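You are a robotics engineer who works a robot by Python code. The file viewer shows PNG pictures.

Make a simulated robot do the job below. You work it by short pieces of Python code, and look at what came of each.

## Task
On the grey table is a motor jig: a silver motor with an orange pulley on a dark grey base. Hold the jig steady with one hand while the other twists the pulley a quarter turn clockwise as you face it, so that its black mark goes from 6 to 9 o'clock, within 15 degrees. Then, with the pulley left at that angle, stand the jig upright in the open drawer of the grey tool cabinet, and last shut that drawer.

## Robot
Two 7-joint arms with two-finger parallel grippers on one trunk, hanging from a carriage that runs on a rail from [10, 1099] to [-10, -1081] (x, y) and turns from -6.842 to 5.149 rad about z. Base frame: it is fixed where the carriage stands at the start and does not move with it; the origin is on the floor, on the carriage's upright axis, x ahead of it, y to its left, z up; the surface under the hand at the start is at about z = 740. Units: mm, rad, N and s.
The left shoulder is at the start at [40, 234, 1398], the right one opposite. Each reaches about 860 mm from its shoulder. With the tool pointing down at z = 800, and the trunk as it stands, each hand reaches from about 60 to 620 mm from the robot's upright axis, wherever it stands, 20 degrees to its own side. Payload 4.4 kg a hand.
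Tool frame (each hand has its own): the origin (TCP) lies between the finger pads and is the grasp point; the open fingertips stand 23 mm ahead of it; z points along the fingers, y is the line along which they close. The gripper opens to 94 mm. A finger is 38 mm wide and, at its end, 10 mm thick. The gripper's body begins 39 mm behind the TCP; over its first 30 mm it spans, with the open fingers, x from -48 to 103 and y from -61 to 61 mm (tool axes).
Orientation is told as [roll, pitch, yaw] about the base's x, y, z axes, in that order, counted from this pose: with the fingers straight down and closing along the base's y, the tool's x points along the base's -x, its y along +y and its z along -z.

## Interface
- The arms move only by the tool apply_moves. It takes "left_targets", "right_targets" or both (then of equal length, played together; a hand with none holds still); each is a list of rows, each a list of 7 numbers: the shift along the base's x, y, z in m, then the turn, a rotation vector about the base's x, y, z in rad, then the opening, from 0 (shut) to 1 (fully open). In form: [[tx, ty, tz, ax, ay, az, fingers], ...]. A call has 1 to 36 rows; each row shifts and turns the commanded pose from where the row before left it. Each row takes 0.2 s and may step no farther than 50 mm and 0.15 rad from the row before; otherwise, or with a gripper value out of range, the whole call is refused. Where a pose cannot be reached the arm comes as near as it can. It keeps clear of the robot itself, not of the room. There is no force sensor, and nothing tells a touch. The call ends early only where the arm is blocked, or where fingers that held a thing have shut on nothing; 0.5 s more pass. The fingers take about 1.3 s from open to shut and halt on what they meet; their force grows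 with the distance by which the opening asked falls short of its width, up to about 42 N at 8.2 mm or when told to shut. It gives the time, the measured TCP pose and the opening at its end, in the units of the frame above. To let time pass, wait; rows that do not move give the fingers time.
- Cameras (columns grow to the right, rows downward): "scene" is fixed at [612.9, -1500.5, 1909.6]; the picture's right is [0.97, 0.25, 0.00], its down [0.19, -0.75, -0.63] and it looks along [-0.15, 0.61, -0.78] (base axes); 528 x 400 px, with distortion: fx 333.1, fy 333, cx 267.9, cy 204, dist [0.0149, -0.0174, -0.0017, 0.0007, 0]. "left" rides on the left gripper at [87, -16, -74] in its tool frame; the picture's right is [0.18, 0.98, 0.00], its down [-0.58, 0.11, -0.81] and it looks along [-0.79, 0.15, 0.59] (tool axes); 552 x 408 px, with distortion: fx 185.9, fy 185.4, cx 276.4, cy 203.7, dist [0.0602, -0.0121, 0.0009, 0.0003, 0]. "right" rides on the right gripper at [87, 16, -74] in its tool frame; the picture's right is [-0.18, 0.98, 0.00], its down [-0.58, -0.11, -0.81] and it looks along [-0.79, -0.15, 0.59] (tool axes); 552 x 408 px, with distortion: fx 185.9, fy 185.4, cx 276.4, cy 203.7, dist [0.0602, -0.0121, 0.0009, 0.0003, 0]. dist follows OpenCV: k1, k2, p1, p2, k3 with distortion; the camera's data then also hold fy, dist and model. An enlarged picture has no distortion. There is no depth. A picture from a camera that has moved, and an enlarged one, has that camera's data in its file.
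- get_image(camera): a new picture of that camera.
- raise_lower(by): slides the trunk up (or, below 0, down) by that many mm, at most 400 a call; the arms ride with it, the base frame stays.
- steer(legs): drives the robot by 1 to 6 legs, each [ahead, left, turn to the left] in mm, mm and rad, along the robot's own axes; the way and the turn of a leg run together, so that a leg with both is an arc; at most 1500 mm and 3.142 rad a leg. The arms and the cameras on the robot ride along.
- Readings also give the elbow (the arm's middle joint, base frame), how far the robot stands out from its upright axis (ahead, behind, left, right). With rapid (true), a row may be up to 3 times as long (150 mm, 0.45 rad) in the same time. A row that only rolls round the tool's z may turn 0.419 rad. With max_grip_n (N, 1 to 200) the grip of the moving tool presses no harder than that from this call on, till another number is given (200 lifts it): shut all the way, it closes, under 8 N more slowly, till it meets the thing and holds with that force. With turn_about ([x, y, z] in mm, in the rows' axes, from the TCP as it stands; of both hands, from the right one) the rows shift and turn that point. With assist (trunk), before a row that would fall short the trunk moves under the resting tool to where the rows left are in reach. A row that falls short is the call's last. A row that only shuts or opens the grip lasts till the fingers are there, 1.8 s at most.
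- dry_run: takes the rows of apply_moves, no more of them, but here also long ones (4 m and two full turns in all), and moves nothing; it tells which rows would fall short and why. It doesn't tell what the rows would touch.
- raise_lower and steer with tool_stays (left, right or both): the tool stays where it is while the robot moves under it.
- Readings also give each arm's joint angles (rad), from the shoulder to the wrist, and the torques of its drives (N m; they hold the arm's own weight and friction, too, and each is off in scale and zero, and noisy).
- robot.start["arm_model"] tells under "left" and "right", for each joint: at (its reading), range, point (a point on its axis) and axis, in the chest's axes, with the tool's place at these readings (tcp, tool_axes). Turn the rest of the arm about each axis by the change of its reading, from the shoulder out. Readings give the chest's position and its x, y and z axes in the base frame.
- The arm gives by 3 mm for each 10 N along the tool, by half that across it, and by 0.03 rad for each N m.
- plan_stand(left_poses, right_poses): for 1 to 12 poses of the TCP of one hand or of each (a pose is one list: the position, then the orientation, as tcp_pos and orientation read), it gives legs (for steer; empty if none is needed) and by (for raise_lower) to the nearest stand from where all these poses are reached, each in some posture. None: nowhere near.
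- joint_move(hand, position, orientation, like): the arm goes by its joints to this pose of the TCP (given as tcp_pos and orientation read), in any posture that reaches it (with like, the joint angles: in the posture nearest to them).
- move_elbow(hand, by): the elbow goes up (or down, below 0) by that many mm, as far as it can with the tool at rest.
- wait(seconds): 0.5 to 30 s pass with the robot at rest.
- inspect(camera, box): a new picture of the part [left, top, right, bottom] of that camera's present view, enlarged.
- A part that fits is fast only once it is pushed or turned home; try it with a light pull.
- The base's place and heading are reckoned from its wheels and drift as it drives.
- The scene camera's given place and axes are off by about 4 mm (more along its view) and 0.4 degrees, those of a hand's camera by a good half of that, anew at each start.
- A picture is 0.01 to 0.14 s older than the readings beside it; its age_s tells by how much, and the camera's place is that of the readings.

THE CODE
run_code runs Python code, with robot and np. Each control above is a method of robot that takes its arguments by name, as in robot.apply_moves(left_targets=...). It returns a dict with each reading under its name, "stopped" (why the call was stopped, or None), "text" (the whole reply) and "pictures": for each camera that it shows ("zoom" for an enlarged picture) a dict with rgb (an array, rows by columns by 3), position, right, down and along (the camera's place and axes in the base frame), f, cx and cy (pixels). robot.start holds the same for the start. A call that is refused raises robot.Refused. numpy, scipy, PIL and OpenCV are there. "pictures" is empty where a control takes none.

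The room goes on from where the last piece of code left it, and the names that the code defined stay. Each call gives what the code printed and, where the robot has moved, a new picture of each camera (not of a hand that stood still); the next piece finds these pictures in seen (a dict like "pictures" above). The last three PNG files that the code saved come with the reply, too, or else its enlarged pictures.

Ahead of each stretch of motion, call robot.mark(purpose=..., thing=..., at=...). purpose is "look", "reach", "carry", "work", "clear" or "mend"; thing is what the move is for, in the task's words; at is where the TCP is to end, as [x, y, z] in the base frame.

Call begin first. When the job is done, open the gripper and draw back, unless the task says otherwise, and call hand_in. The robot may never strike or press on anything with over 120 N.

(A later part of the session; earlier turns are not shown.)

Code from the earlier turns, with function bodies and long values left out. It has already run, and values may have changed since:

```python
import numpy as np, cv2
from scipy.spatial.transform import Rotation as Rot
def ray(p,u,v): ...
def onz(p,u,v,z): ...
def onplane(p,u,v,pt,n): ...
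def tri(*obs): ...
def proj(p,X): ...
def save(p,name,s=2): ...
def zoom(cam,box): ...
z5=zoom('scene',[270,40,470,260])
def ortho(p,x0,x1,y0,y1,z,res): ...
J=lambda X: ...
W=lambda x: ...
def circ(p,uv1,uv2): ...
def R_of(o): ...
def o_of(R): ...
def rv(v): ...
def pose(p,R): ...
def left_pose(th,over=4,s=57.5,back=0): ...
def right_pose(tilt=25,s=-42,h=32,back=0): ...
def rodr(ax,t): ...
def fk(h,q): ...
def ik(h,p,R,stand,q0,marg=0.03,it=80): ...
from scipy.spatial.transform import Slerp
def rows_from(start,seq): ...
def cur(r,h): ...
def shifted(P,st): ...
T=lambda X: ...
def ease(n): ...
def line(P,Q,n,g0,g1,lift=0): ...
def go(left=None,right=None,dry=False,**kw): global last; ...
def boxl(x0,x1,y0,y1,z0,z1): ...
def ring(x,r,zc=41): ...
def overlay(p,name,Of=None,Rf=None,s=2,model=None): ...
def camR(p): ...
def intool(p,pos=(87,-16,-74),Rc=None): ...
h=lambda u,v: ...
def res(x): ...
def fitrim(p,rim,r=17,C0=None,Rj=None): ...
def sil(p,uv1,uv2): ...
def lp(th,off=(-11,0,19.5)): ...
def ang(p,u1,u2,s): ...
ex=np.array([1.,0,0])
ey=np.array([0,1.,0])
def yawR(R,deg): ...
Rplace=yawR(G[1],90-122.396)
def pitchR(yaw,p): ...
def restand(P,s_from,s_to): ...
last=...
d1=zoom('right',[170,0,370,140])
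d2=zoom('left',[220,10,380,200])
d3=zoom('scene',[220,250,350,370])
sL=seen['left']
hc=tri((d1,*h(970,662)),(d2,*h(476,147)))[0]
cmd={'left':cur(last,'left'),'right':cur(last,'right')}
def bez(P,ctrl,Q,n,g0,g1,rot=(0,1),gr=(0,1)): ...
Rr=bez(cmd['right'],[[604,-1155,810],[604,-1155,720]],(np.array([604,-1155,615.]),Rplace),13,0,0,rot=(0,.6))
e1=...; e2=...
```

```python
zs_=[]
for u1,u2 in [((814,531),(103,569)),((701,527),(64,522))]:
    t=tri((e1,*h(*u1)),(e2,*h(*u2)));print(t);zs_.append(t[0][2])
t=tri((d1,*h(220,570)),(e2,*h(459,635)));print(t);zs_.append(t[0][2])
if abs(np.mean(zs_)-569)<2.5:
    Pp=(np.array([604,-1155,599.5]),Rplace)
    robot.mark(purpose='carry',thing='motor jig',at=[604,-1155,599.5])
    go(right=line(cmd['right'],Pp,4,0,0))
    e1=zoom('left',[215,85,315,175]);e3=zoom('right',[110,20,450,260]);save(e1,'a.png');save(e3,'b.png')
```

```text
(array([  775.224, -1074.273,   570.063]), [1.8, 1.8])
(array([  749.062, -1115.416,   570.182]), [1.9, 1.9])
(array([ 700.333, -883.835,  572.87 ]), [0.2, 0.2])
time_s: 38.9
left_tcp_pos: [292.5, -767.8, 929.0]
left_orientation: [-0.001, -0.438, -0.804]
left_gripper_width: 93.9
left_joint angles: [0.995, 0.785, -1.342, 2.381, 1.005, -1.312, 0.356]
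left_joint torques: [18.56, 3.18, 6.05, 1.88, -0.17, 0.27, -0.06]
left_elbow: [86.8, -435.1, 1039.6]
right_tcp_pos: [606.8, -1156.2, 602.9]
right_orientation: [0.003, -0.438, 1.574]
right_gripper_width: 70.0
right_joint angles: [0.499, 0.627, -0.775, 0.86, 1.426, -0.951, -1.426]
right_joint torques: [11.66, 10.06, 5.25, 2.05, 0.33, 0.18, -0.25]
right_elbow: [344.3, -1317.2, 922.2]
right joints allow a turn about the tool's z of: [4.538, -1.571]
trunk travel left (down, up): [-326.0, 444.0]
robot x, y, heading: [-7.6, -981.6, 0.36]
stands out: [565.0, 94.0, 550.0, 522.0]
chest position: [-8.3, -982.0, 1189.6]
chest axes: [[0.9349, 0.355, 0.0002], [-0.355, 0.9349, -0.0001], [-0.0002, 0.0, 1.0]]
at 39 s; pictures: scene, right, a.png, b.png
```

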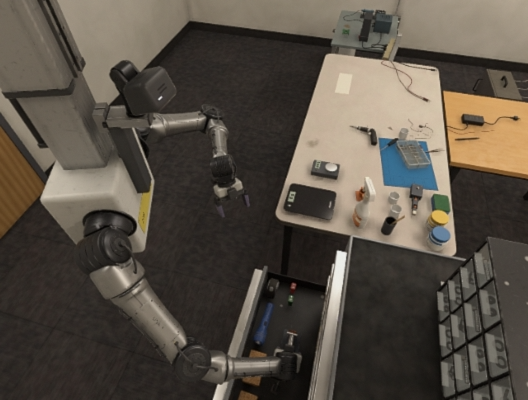

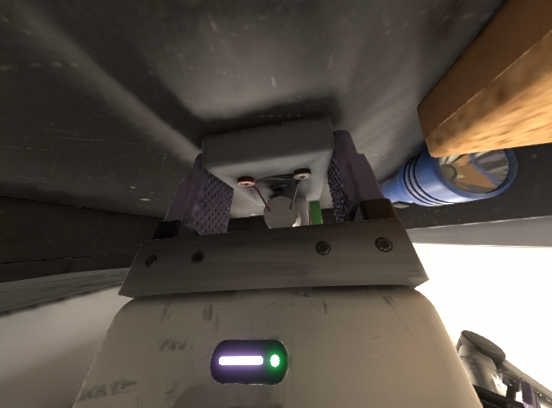

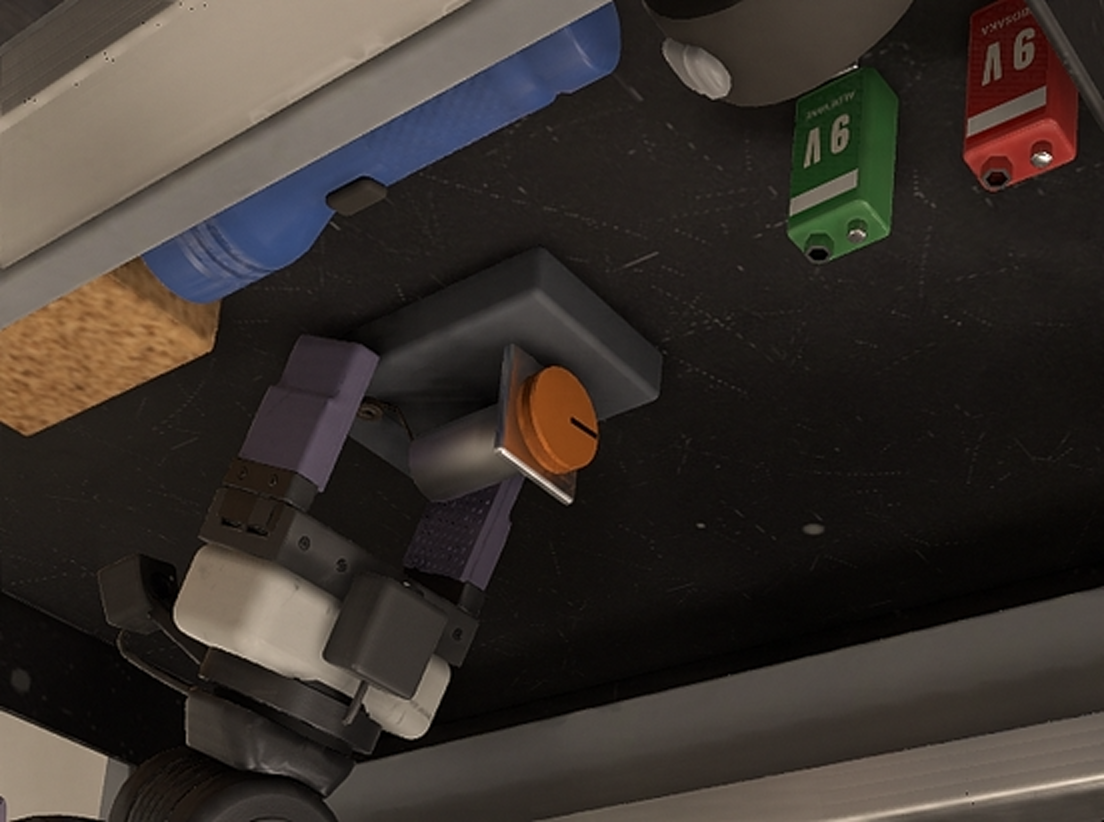

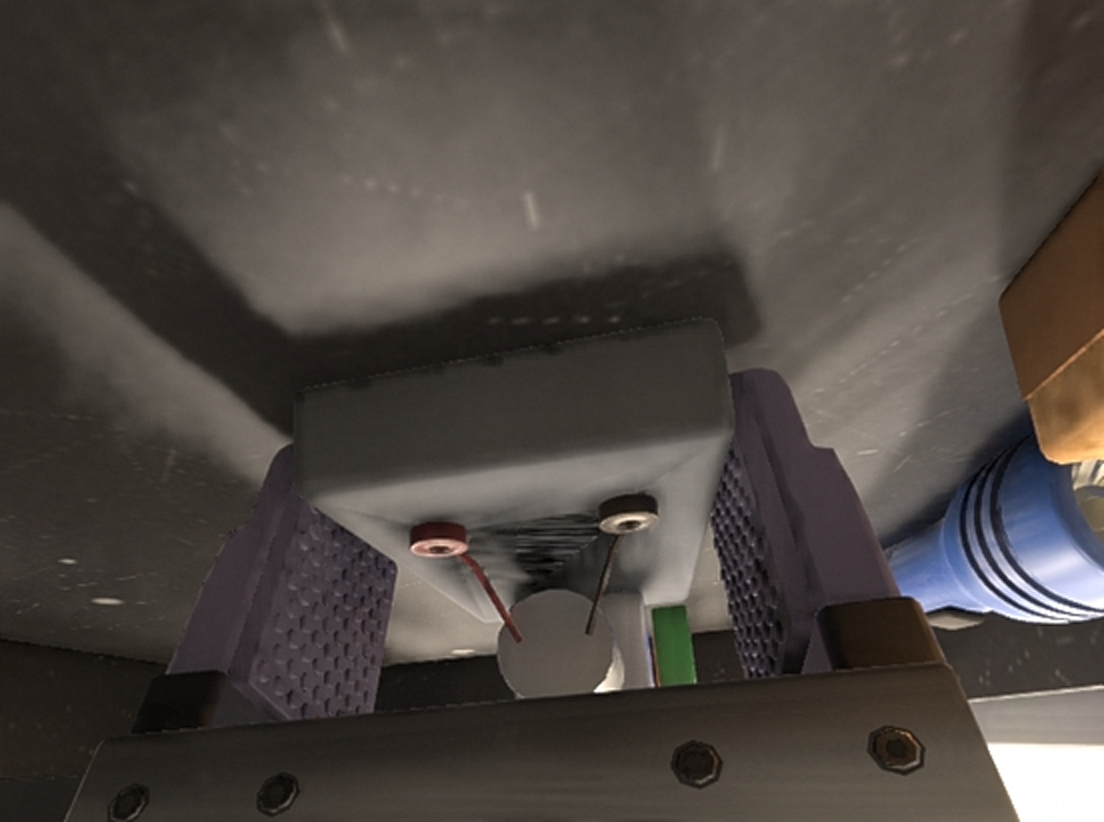

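```python
Rpush=pitchR(0,62)
Pup=(np.array([603,-1160,668.]),Rplace)
rel=[(*Pp,88/94)]
lift=[(np.array([604,-1155,610.]),Rplace,88/94),(np.array([604,-1157,635.]),Rplace,88/94),(*Pup,88/94)]
Ppre=(np.array([338,-1160,627.]),Rpush)
sw=bez(Pup,[[598,-1168,830],[400,-1165,830],[305,-1160,800]],Ppre,20,88/94,0,rot=(0.12,0.85),gr=(0.15,0.7))
# clearance of the hand over the drawer front
hp=np.array([[x,y,z] for x,y,z in [(19,15,23),(-19,15,23),(19,-15,23),(-19,-15,23),(103,35,-55),(103,-5,-55),(70,35,-45),(70,-5,-45),(48,61,-39),(48,-61,-39),(-48,61,-39),(-48,-61,-39)]],float)
for p,R,g in sw:
    X=p+hp@R.T;m=X[:,0]>385
    print(p,round(g,2),'min z over drawer',X[m,2].min().round() if m.any() else None,'max x',X[:,0].max().round())
go(right=rel+lift+sw+[(np.array([672,-1160,627.]),Rpush,0)],dry=True)
print(np.abs([[np.linalg.norm(r[:3]),np.linalg.norm(r[3:6])] for r in rows_from(cmd['right'],rel+lift+sw)]).max(0))
```

```text
[  601.506 -1160.863   685.765] 0.94 min z over drawer 657.0 max x 663.0
[  597.283 -1161.787   705.625] 0.94 min z over drawer 677.0 max x 658.0
[  589.386 -1162.681   726.078] 0.94 min z over drawer 697.0 max x 650.0
[  577.219 -1163.464   745.762] 0.93 min z over drawer 716.0 max x 639.0
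[  560.62  -1164.075   763.529] 0.85 min z over drawer 733.0 max x 622.0
[  539.892 -1164.472   778.466] 0.75 min z over drawer 748.0 max x 600.0
[  515.759 -1164.637   789.906] 0.65 min z over drawer 759.0 max x 573.0
[  489.288 -1164.575   797.401] 0.55 min z over drawer 766.0 max x 542.0
[  461.766 -1164.308   800.694] 0.45 min z over drawer 769.0 max x 509.0
[  434.562 -1163.875   799.688] 0.34 min z over drawer 768.0 max x 475.0
[  408.997 -1163.325   794.413] 0.23 min z over drawer 763.0 max x 442.0
[  386.213 -1162.713   785.022] 0.13 min z over drawer 754.0 max x 420.0
[  367.084 -1162.091   771.783] 0.03 min z over drawer 772.0 max x 400.0
[  352.147 -1161.507   755.101] 0.0 min z over drawer None max x 384.0
[  341.576 -1161.      735.533] 0.0 min z over drawer None max x 372.0
[  335.184 -1160.594   713.817] 0.0 min z over drawer None max x 364.0
[  332.468 -1160.3     690.891] 0.0 min z over drawer None max x 362.0
[  332.667 -1160.116   667.888] 0.0 min z over drawer None max x 362.0
[  334.848 -1160.024   646.116] 0.0 min z over drawer None max x 364.0
[  338. -1160.   627.] 0.0 min z over drawer None max x 367.0
every row is in reach
[0.033 0.143]
at 39 s; pictures: scene
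```

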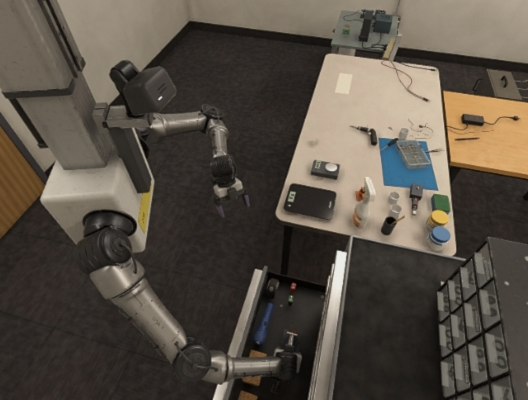

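```python
sw=bez(Pup,[[595,-1168,775],[390,-1165,770],[305,-1160,760]],Ppre,20,88/94,0,rot=(0.12,0.85),gr=(0.2,0.75))
robot.mark(purpose='clear',thing='motor jig',at=[603,-1160,668])
r=go(right=rel)
if r['right_gripper_width']>82:
    robot.mark(purpose='reach',thing='open drawer of the grey tool cabinet',at=[338,-1160,627])
    go(right=lift+sw)
    f1=zoom('left',[240,105,290,150]);save(np.rot90(f1['rgb'],2).copy(),'a.png')
    f2=zoom('scene',[190,250,370,400]);save(f2,'b.png')
```

```text
time_s: 39.8
left_tcp_pos: [292.3, -768.1, 929.0]
left_orientation: [-0.001, -0.438, -0.804]
left_gripper_width: 93.9
left_joint angles: [0.995, 0.785, -1.34, 2.381, 1.007, -1.312, 0.356]
left_joint torques: [18.51, 3.34, 6.2, 1.88, -0.23, 0.33, -0.04]
left_elbow: [86.8, -435.1, 1039.6]
right_tcp_pos: [605.0, -1156.7, 600.8]
right_orientation: [0.0, -0.436, 1.573]
right_gripper_width: 87.7
right_joint angles: [0.494, 0.625, -0.775, 0.859, 1.422, -0.944, -1.426]
right_joint torques: [14.03, 9.64, 4.33, 3.25, 0.3, 0.37, 0.05]
right_elbow: [340.3, -1317.2, 919.6]
right joints allow a turn about the tool's z of: [4.538, -1.571]
trunk travel left (down, up): [-326.0, 444.0]
robot x, y, heading: [-7.6, -981.6, 0.36]
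stands out: [572.0, 94.0, 550.0, 521.0]
chest position: [-8.5, -982.3, 1189.5]
chest axes: [[0.9349, 0.355, 0.0], [-0.355, 0.9349, -0.0002], [-0.0001, 0.0002, 1.0]]
time_s: 45.5
left_tcp_pos: [292.2, -767.5, 929.1]
left_orientation: [0.001, -0.438, -0.804]
left_gripper_width: 93.9
left_joint angles: [0.995, 0.785, -1.342, 2.381, 1.005, -1.312, 0.356]
left_joint torques: [18.7, 3.92, 6.26, 2.08, -0.21, 0.35, -0.09]
left_elbow: [86.8, -435.1, 1039.6]
right_tcp_pos: [337.6, -1160.9, 626.1]
right_orientation: [-0.004, -1.086, 0.007]
right_gripper_width: 0.0
right_joint angles: [-0.63, 0.002, 0.014, 1.761, -1.34, -0.312, 1.504]
right_joint torques: [-2.9, 2.41, 1.09, 6.25, -0.09, -0.1, 0.03]
right_elbow: [-70.1, -1255.9, 865.2]
right joints allow a turn about the tool's z of: [0.698, -5.061]
trunk travel left (down, up): [-326.0, 444.0]
robot x, y, heading: [-7.6, -981.6, 0.36]
stands out: [421.0, 222.0, 551.0, 327.0]
chest position: [-8.6, -981.7, 1189.8]
chest axes: [[0.9349, 0.355, 0.0001], [-0.355, 0.9349, 0.0002], [0.0, -0.0002, 1.0]]
at 45 s; pictures: scene, right, a.png, b.png
```

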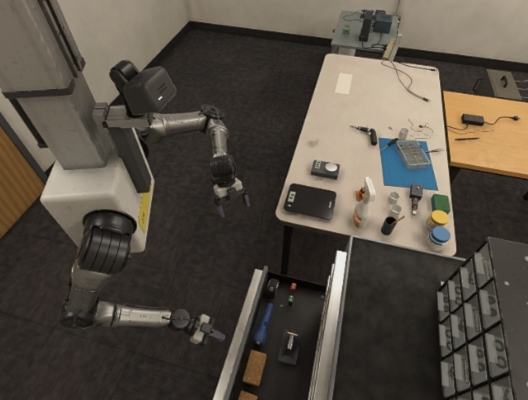

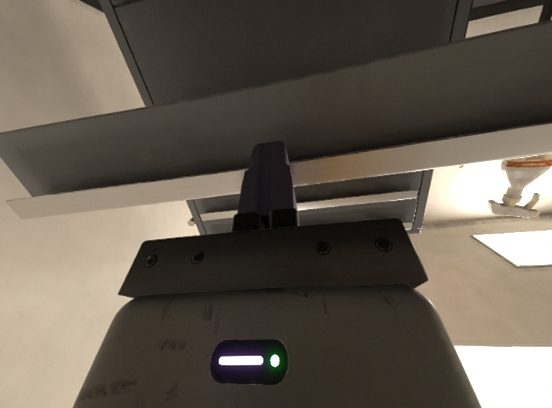

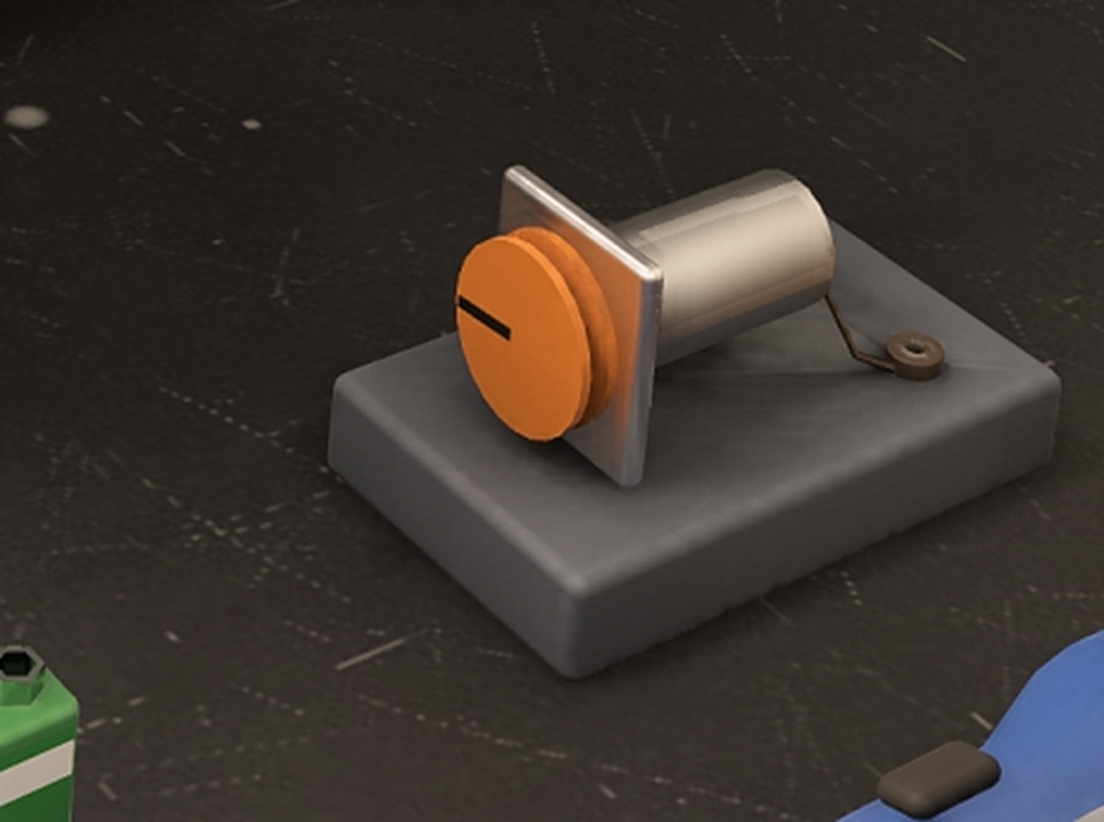

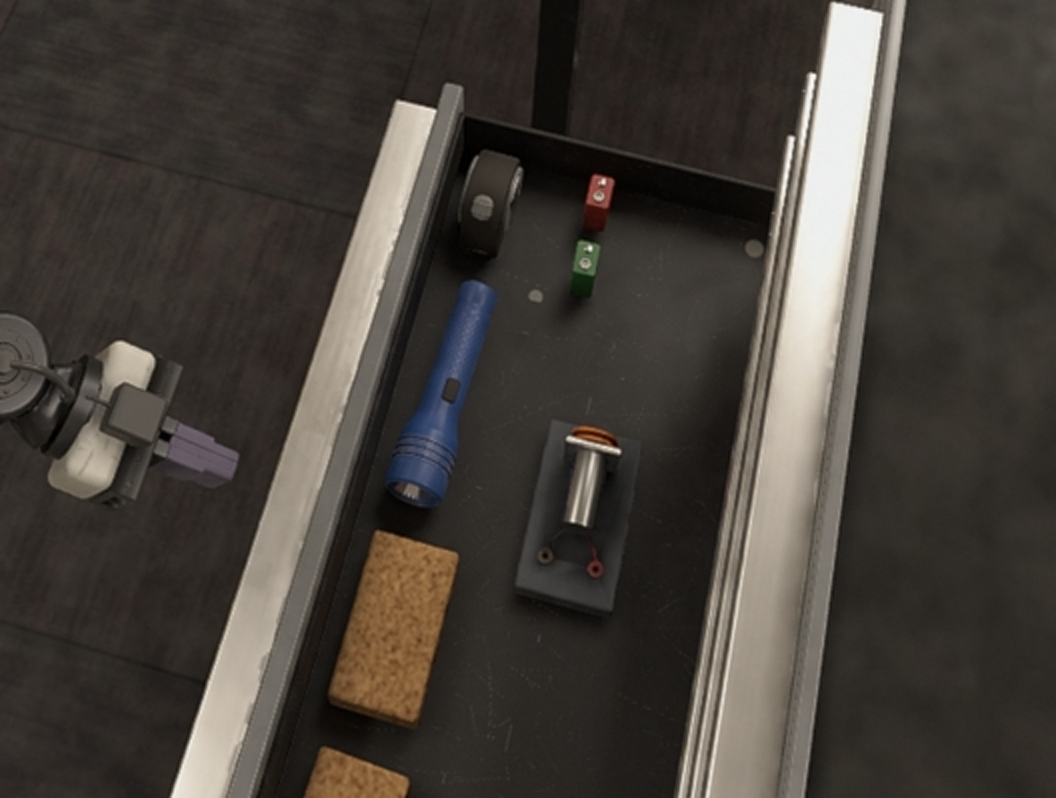

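```python
def ang2(p,u1,u2,y):
    g=lambda u:onplane(p,*h(1103-u[0],821-u[1]),[0,y,0],ey)
    d=g(u2)-g(u1);return np.degrees(np.arctan2(d[0],-d[2]))
print('mark',ang2(f1,(510,333),(459,301),-1068),'base edge',ang2(f1,(560,673),(333,467),-1055))
lo=onplane(seen['right'],310,157,[398,0,0],ex);hi=onplane(seen['right'],310,183,[398,0,0],ex);print(lo,hi,'tip edge',cur(last,'right')[0]+cur(last,'right')[1]@[-19,0,23])
steps=[9,10,7,6,6,7,10,14,18,21,22,22,22,22,22,22,20,17,14,11,8,5]
xs=338+np.cumsum(steps);print(xs[-1])
push=[(np.array([x,-1160,626.]),Rpush,0) for x in xs]
if lo[2]<626 and hi[2]>638 and go(right=push,dry=True):
    robot.mark(purpose='work',thing='open drawer of the grey tool cabinet',at=[670,-1160,626])
    go(right=push)
    g1=zoom('left',[290,100,390,200]);save(g1,'a.png')
    g2=zoom('scene',[300,240,370,310]);save(g2,'b.png')
```

```text
mark 83.18066834131257 base edge 89.77959824868853
[  398.    -1135.386   620.938] [  398.    -1137.294   644.865] tip edge [  366.804 -1160.788   632.192]
653
every row is in reach
time_s: 50.2
left_tcp_pos: [291.3, -767.7, 928.4]
left_orientation: [-0.002, -0.435, -0.805]
left_gripper_width: 93.9
left_joint angles: [0.995, 0.785, -1.34, 2.381, 1.007, -1.312, 0.358]
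left_joint torques: [18.61, 3.8, 5.72, 1.83, -0.16, 0.3, -0.08]
left_elbow: [86.8, -435.1, 1039.6]
right_tcp_pos: [651.0, -1162.3, 625.1]
right_orientation: [-0.005, -1.082, 0.003]
right_gripper_width: 0.0
right_joint angles: [0.143, 0.291, -0.133, 1.107, -0.735, -0.353, 1.197]
right_joint torques: [14.61, 8.46, 3.74, 6.82, -0.3, 0.68, -0.02]
right_elbow: [227.6, -1251.9, 838.2]
right joints allow a turn about the tool's z of: [4.189, -5.76]
trunk travel left (down, up): [-326.0, 444.0]
robot x, y, heading: [-7.6, -981.6, 0.36]
stands out: [582.0, 94.0, 551.0, 440.0]
chest position: [-9.4, -981.8, 1188.2]
chest axes: [[0.9349, 0.355, -0.0007], [-0.355, 0.9349, 0.0002], [0.0008, 0.0001, 1.0]]
at 50 s; pictures: scene, right, a.png, b.png
```

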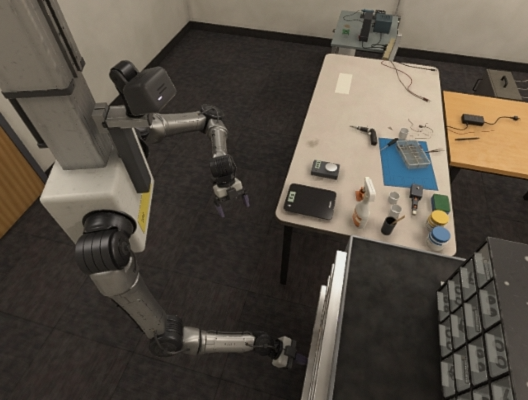

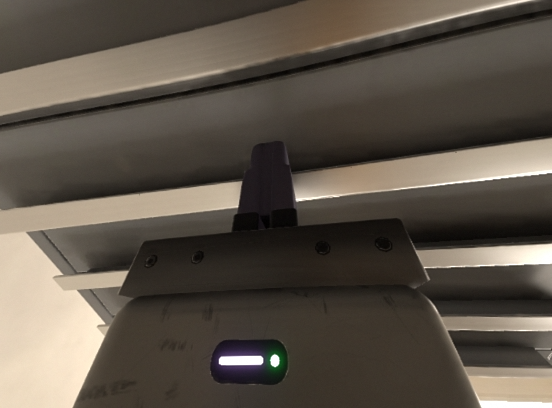

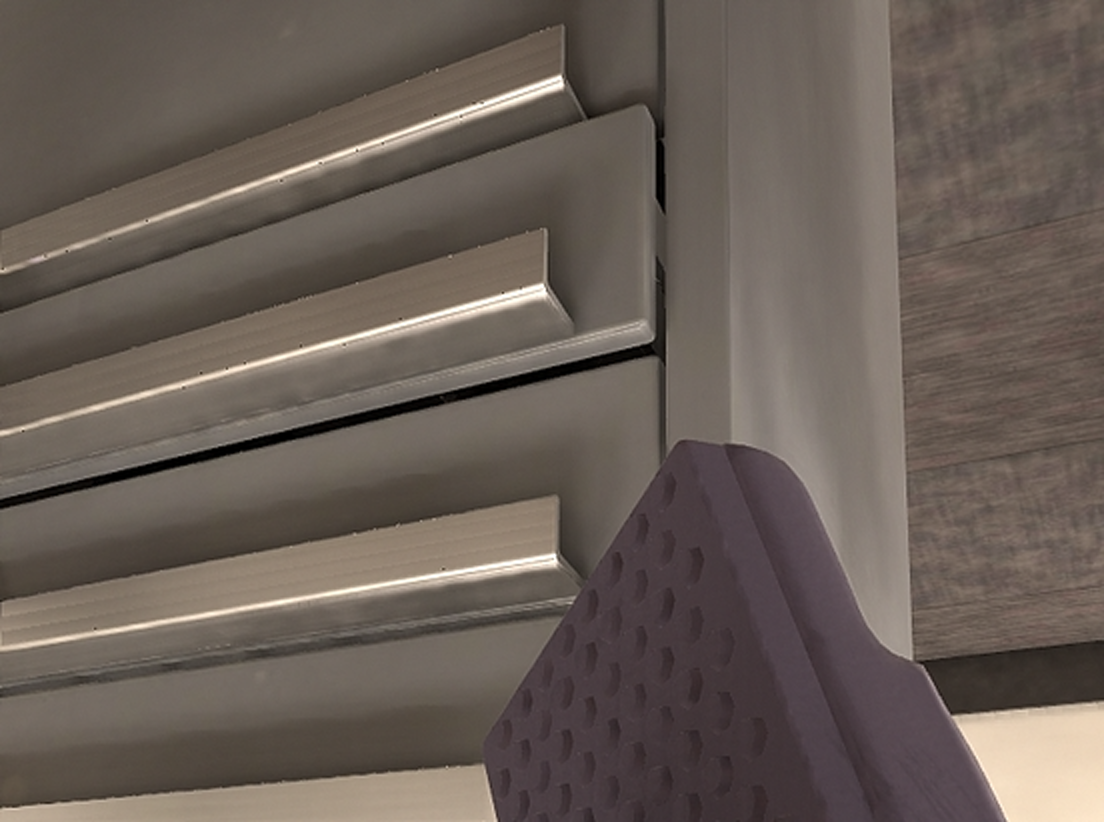

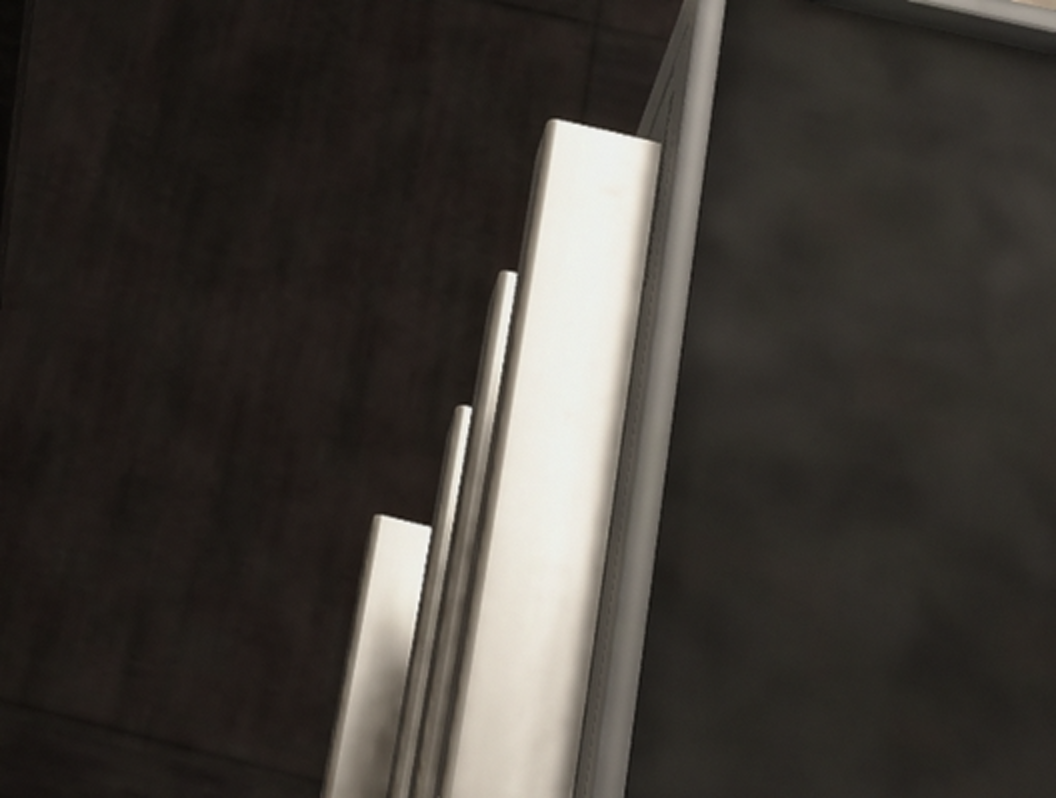

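```python
H=[onplane(g2,*h(*uv),[0,-867.6,0],ey) for uv in [(375,515),(457,405),(500,271),(551,120)]];print(np.array(H))
gap=H[1][0]-H[0][0];print('gap',gap)
def markang(p,y,name):
    im=np.asarray(p['rgb']).astype(float);m=(im[...,0]>150)&(im[...,0]>1.6*im[...,1])&(im[...,2]<0.35*im[...,0])
    n,lab,st,cen=cv2.connectedComponentsWithStats(m.astype(np.uint8));i=1+np.argmax(st[1:,4]);c=onplane(p,*cen[i],[0,y,0],ey)
    u=np.arange(-30,30,.12);X,Z=np.meshgrid(-u,-u);P=np.stack([c[0]+X,0*X+y,c[2]+Z],-1)
    uv=proj(p,P.reshape(-1,3)).reshape(X.shape+(2,)).astype(np.float32)
    o=cv2.remap(im.astype(np.uint8),uv[...,0],uv[...,1],cv2.INTER_CUBIC)
    k=(o[...,0]<100)&(X>6)&(X<16)&(abs(Z)<7);s=np.polyfit(X[k],Z[k],1)[0];print(name,90+np.degrees(np.arctan(s)));return o
save(np.hstack([markang(e1,-1068,'set down'),markang(f1,-1068,'released')]),'a.png',1)
```

```text
[[ 678.498 -867.6    638.951]
 [ 694.687 -867.6    732.71 ]
 [ 695.184 -867.6    826.165]
 [ 696.399 -867.6    919.869]]
gap 16.18858586655267
set down 48.65807331299138
released 87.57177227232695
at 50 s; pictures: a.png
```

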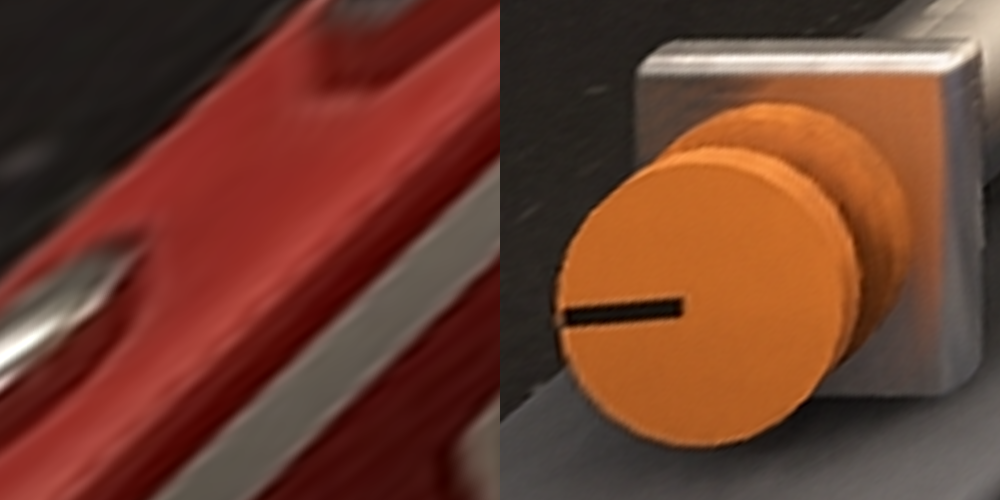

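```python
robot.mark(purpose='work',thing='open drawer of the grey tool cabinet',at=[672,-1160,626])
go(right=[(np.array([x,-1160,626.]),Rpush,0) for x in (658,663,667,670,672)])
g1=zoom('left',[290,100,390,200]);save(g1,'a.png')
g2=zoom('scene',[300,240,370,310]);save(g2,'b.png')
```

```text
time_s: 51.4
left_tcp_pos: [289.1, -768.2, 928.0]
left_orientation: [-0.002, -0.435, -0.805]
left_gripper_width: 93.9
left_joint angles: [0.995, 0.785, -1.34, 2.381, 1.005, -1.312, 0.356]
left_joint torques: [17.59, 3.77, 5.84, 1.91, -0.23, 0.34, -0.04]
left_elbow: [86.8, -435.1, 1039.6]
right_tcp_pos: [666.7, -1161.4, 626.4]
right_orientation: [-0.006, -1.088, 0.01]
right_gripper_width: 0.0
right_joint angles: [0.194, 0.283, -0.119, 1.04, -0.761, -0.318, 1.204]
right_joint torques: [14.76, 8.03, 4.18, 4.08, 0.02, 0.14, 0.02]
right_elbow: [241.6, -1246.0, 840.7]
right joints allow a turn about the tool's z of: [5.585, -5.76]
trunk travel left (down, up): [-326.0, 444.0]
robot x, y, heading: [-7.6, -981.6, 0.36]
stands out: [597.0, 94.0, 551.0, 445.0]
chest position: [-10.0, -981.0, 1188.7]
chest axes: [[0.9349, 0.3549, -0.0013], [-0.3549, 0.9349, 0.0006], [0.0014, -0.0001, 1.0]]
at 51 s; pictures: scene, right, a.png, b.png
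```

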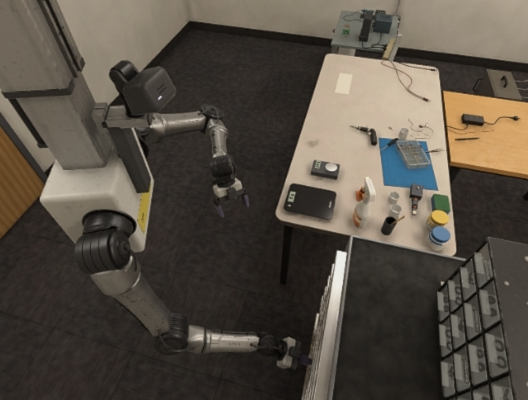

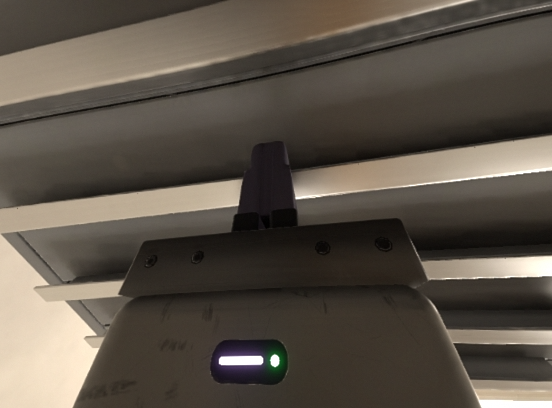

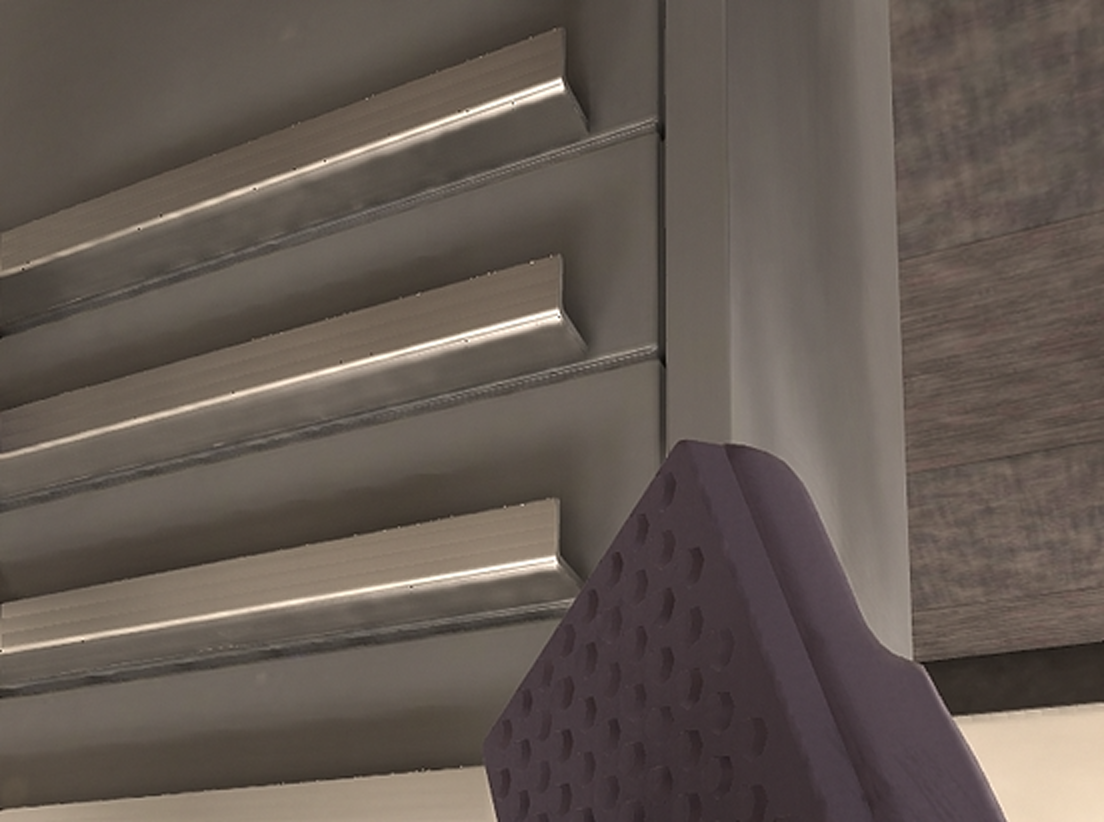

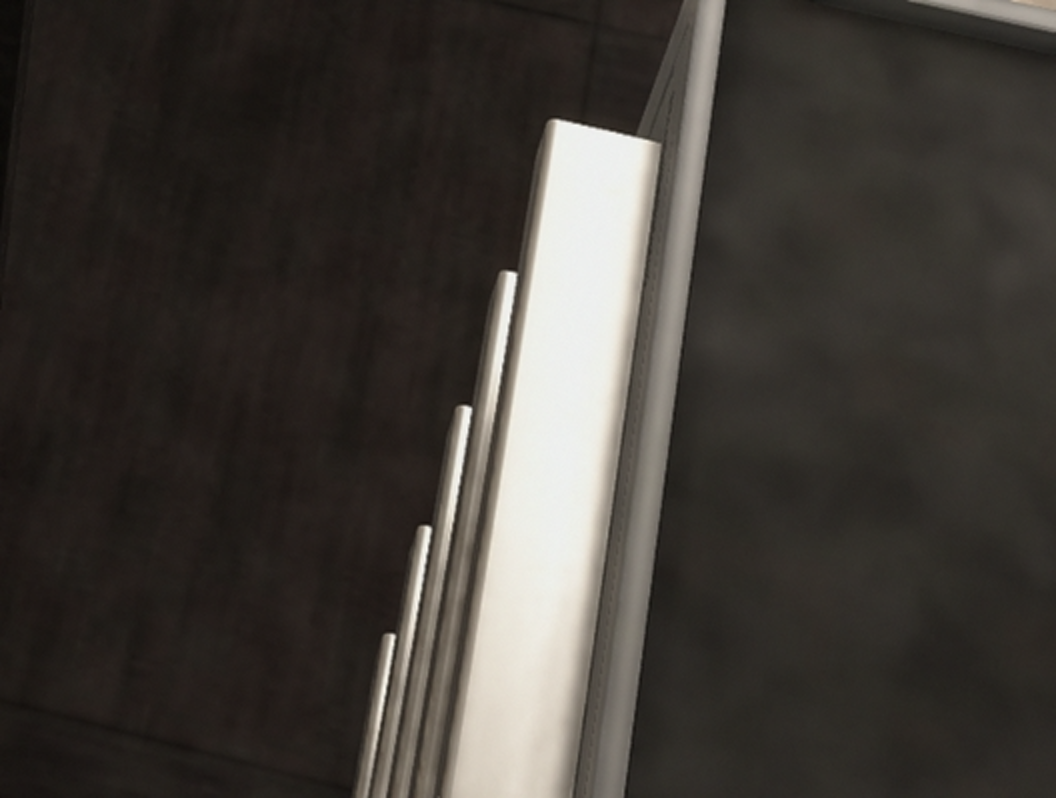

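```python
robot.mark(purpose='clear',thing='drawer of the grey tool cabinet',at=[510,-1160,690])
go(right=bez(cmd['right'],[[590,-1160,628]],(np.array([510,-1160,690.]),Rpush),9,0,1,gr=(0.12,0.7)))
g2=zoom('scene',[300,240,370,310]);save(g2,'a.png',1)
g3=zoom('scene',[270,40,470,260]);save(np.hstack([z5['rgb'],g3['rgb']]),'b.png',1.3)
```

```text
time_s: 53.7
left_tcp_pos: [291.0, -767.3, 929.6]
left_orientation: [-0.002, -0.436, -0.805]
left_gripper_width: 93.9
left_joint angles: [0.995, 0.785, -1.34, 2.381, 1.007, -1.312, 0.358]
left_joint torques: [18.69, 3.0, 5.76, 2.33, -0.26, 0.23, -0.01]
left_elbow: [86.8, -435.1, 1039.6]
right_tcp_pos: [510.6, -1161.4, 688.8]
right_orientation: [0.0, -1.085, 0.001]
right_gripper_width: 94.0
right_joint angles: [-0.271, 0.365, -0.166, 1.761, -0.637, -0.648, 1.129]
right_joint torques: [5.16, 6.56, 4.0, 6.23, -0.48, 0.36, 0.07]
right_elbow: [96.8, -1327.9, 842.3]
right joints allow a turn about the tool's z of: [2.269, -5.585]
trunk travel left (down, up): [-326.0, 444.0]
robot x, y, heading: [-7.6, -981.6, 0.36]
stands out: [469.0, 94.0, 550.0, 434.0]
chest position: [-8.4, -981.7, 1188.6]
chest axes: [[0.9349, 0.355, -0.0001], [-0.355, 0.9349, -0.0001], [0.0, 0.0001, 1.0]]
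at 54 s; pictures: scene, right, a.png, b.png
```

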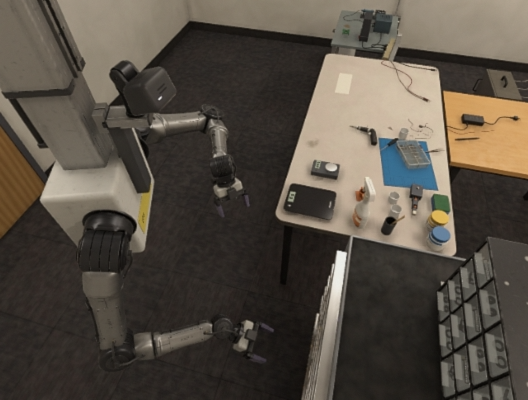

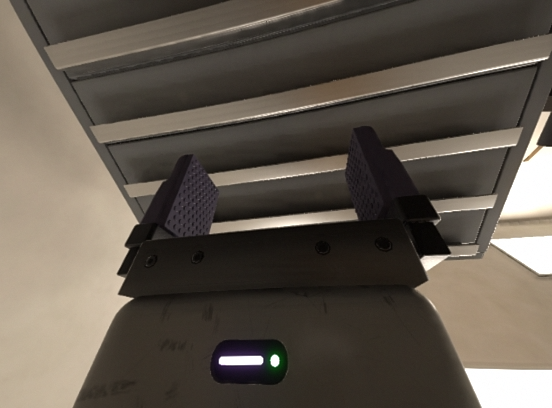

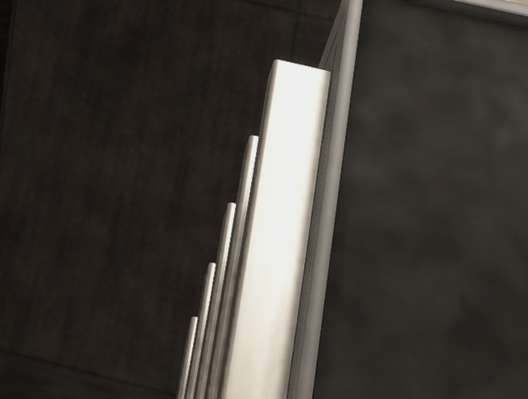

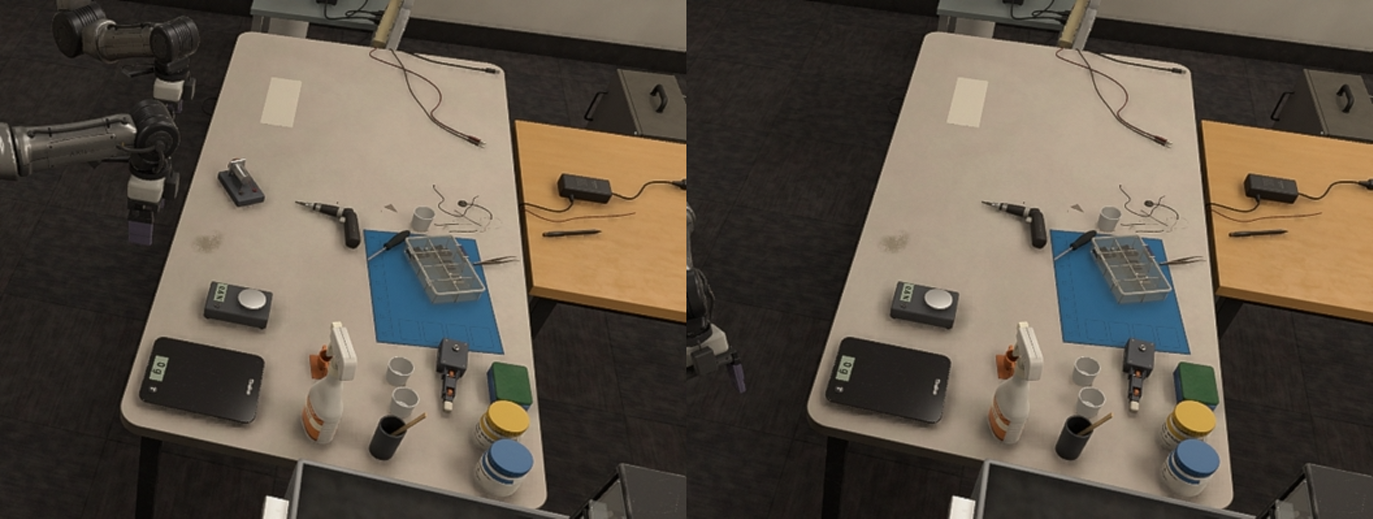

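Request:
hand_in()

```text
Handed in.
```

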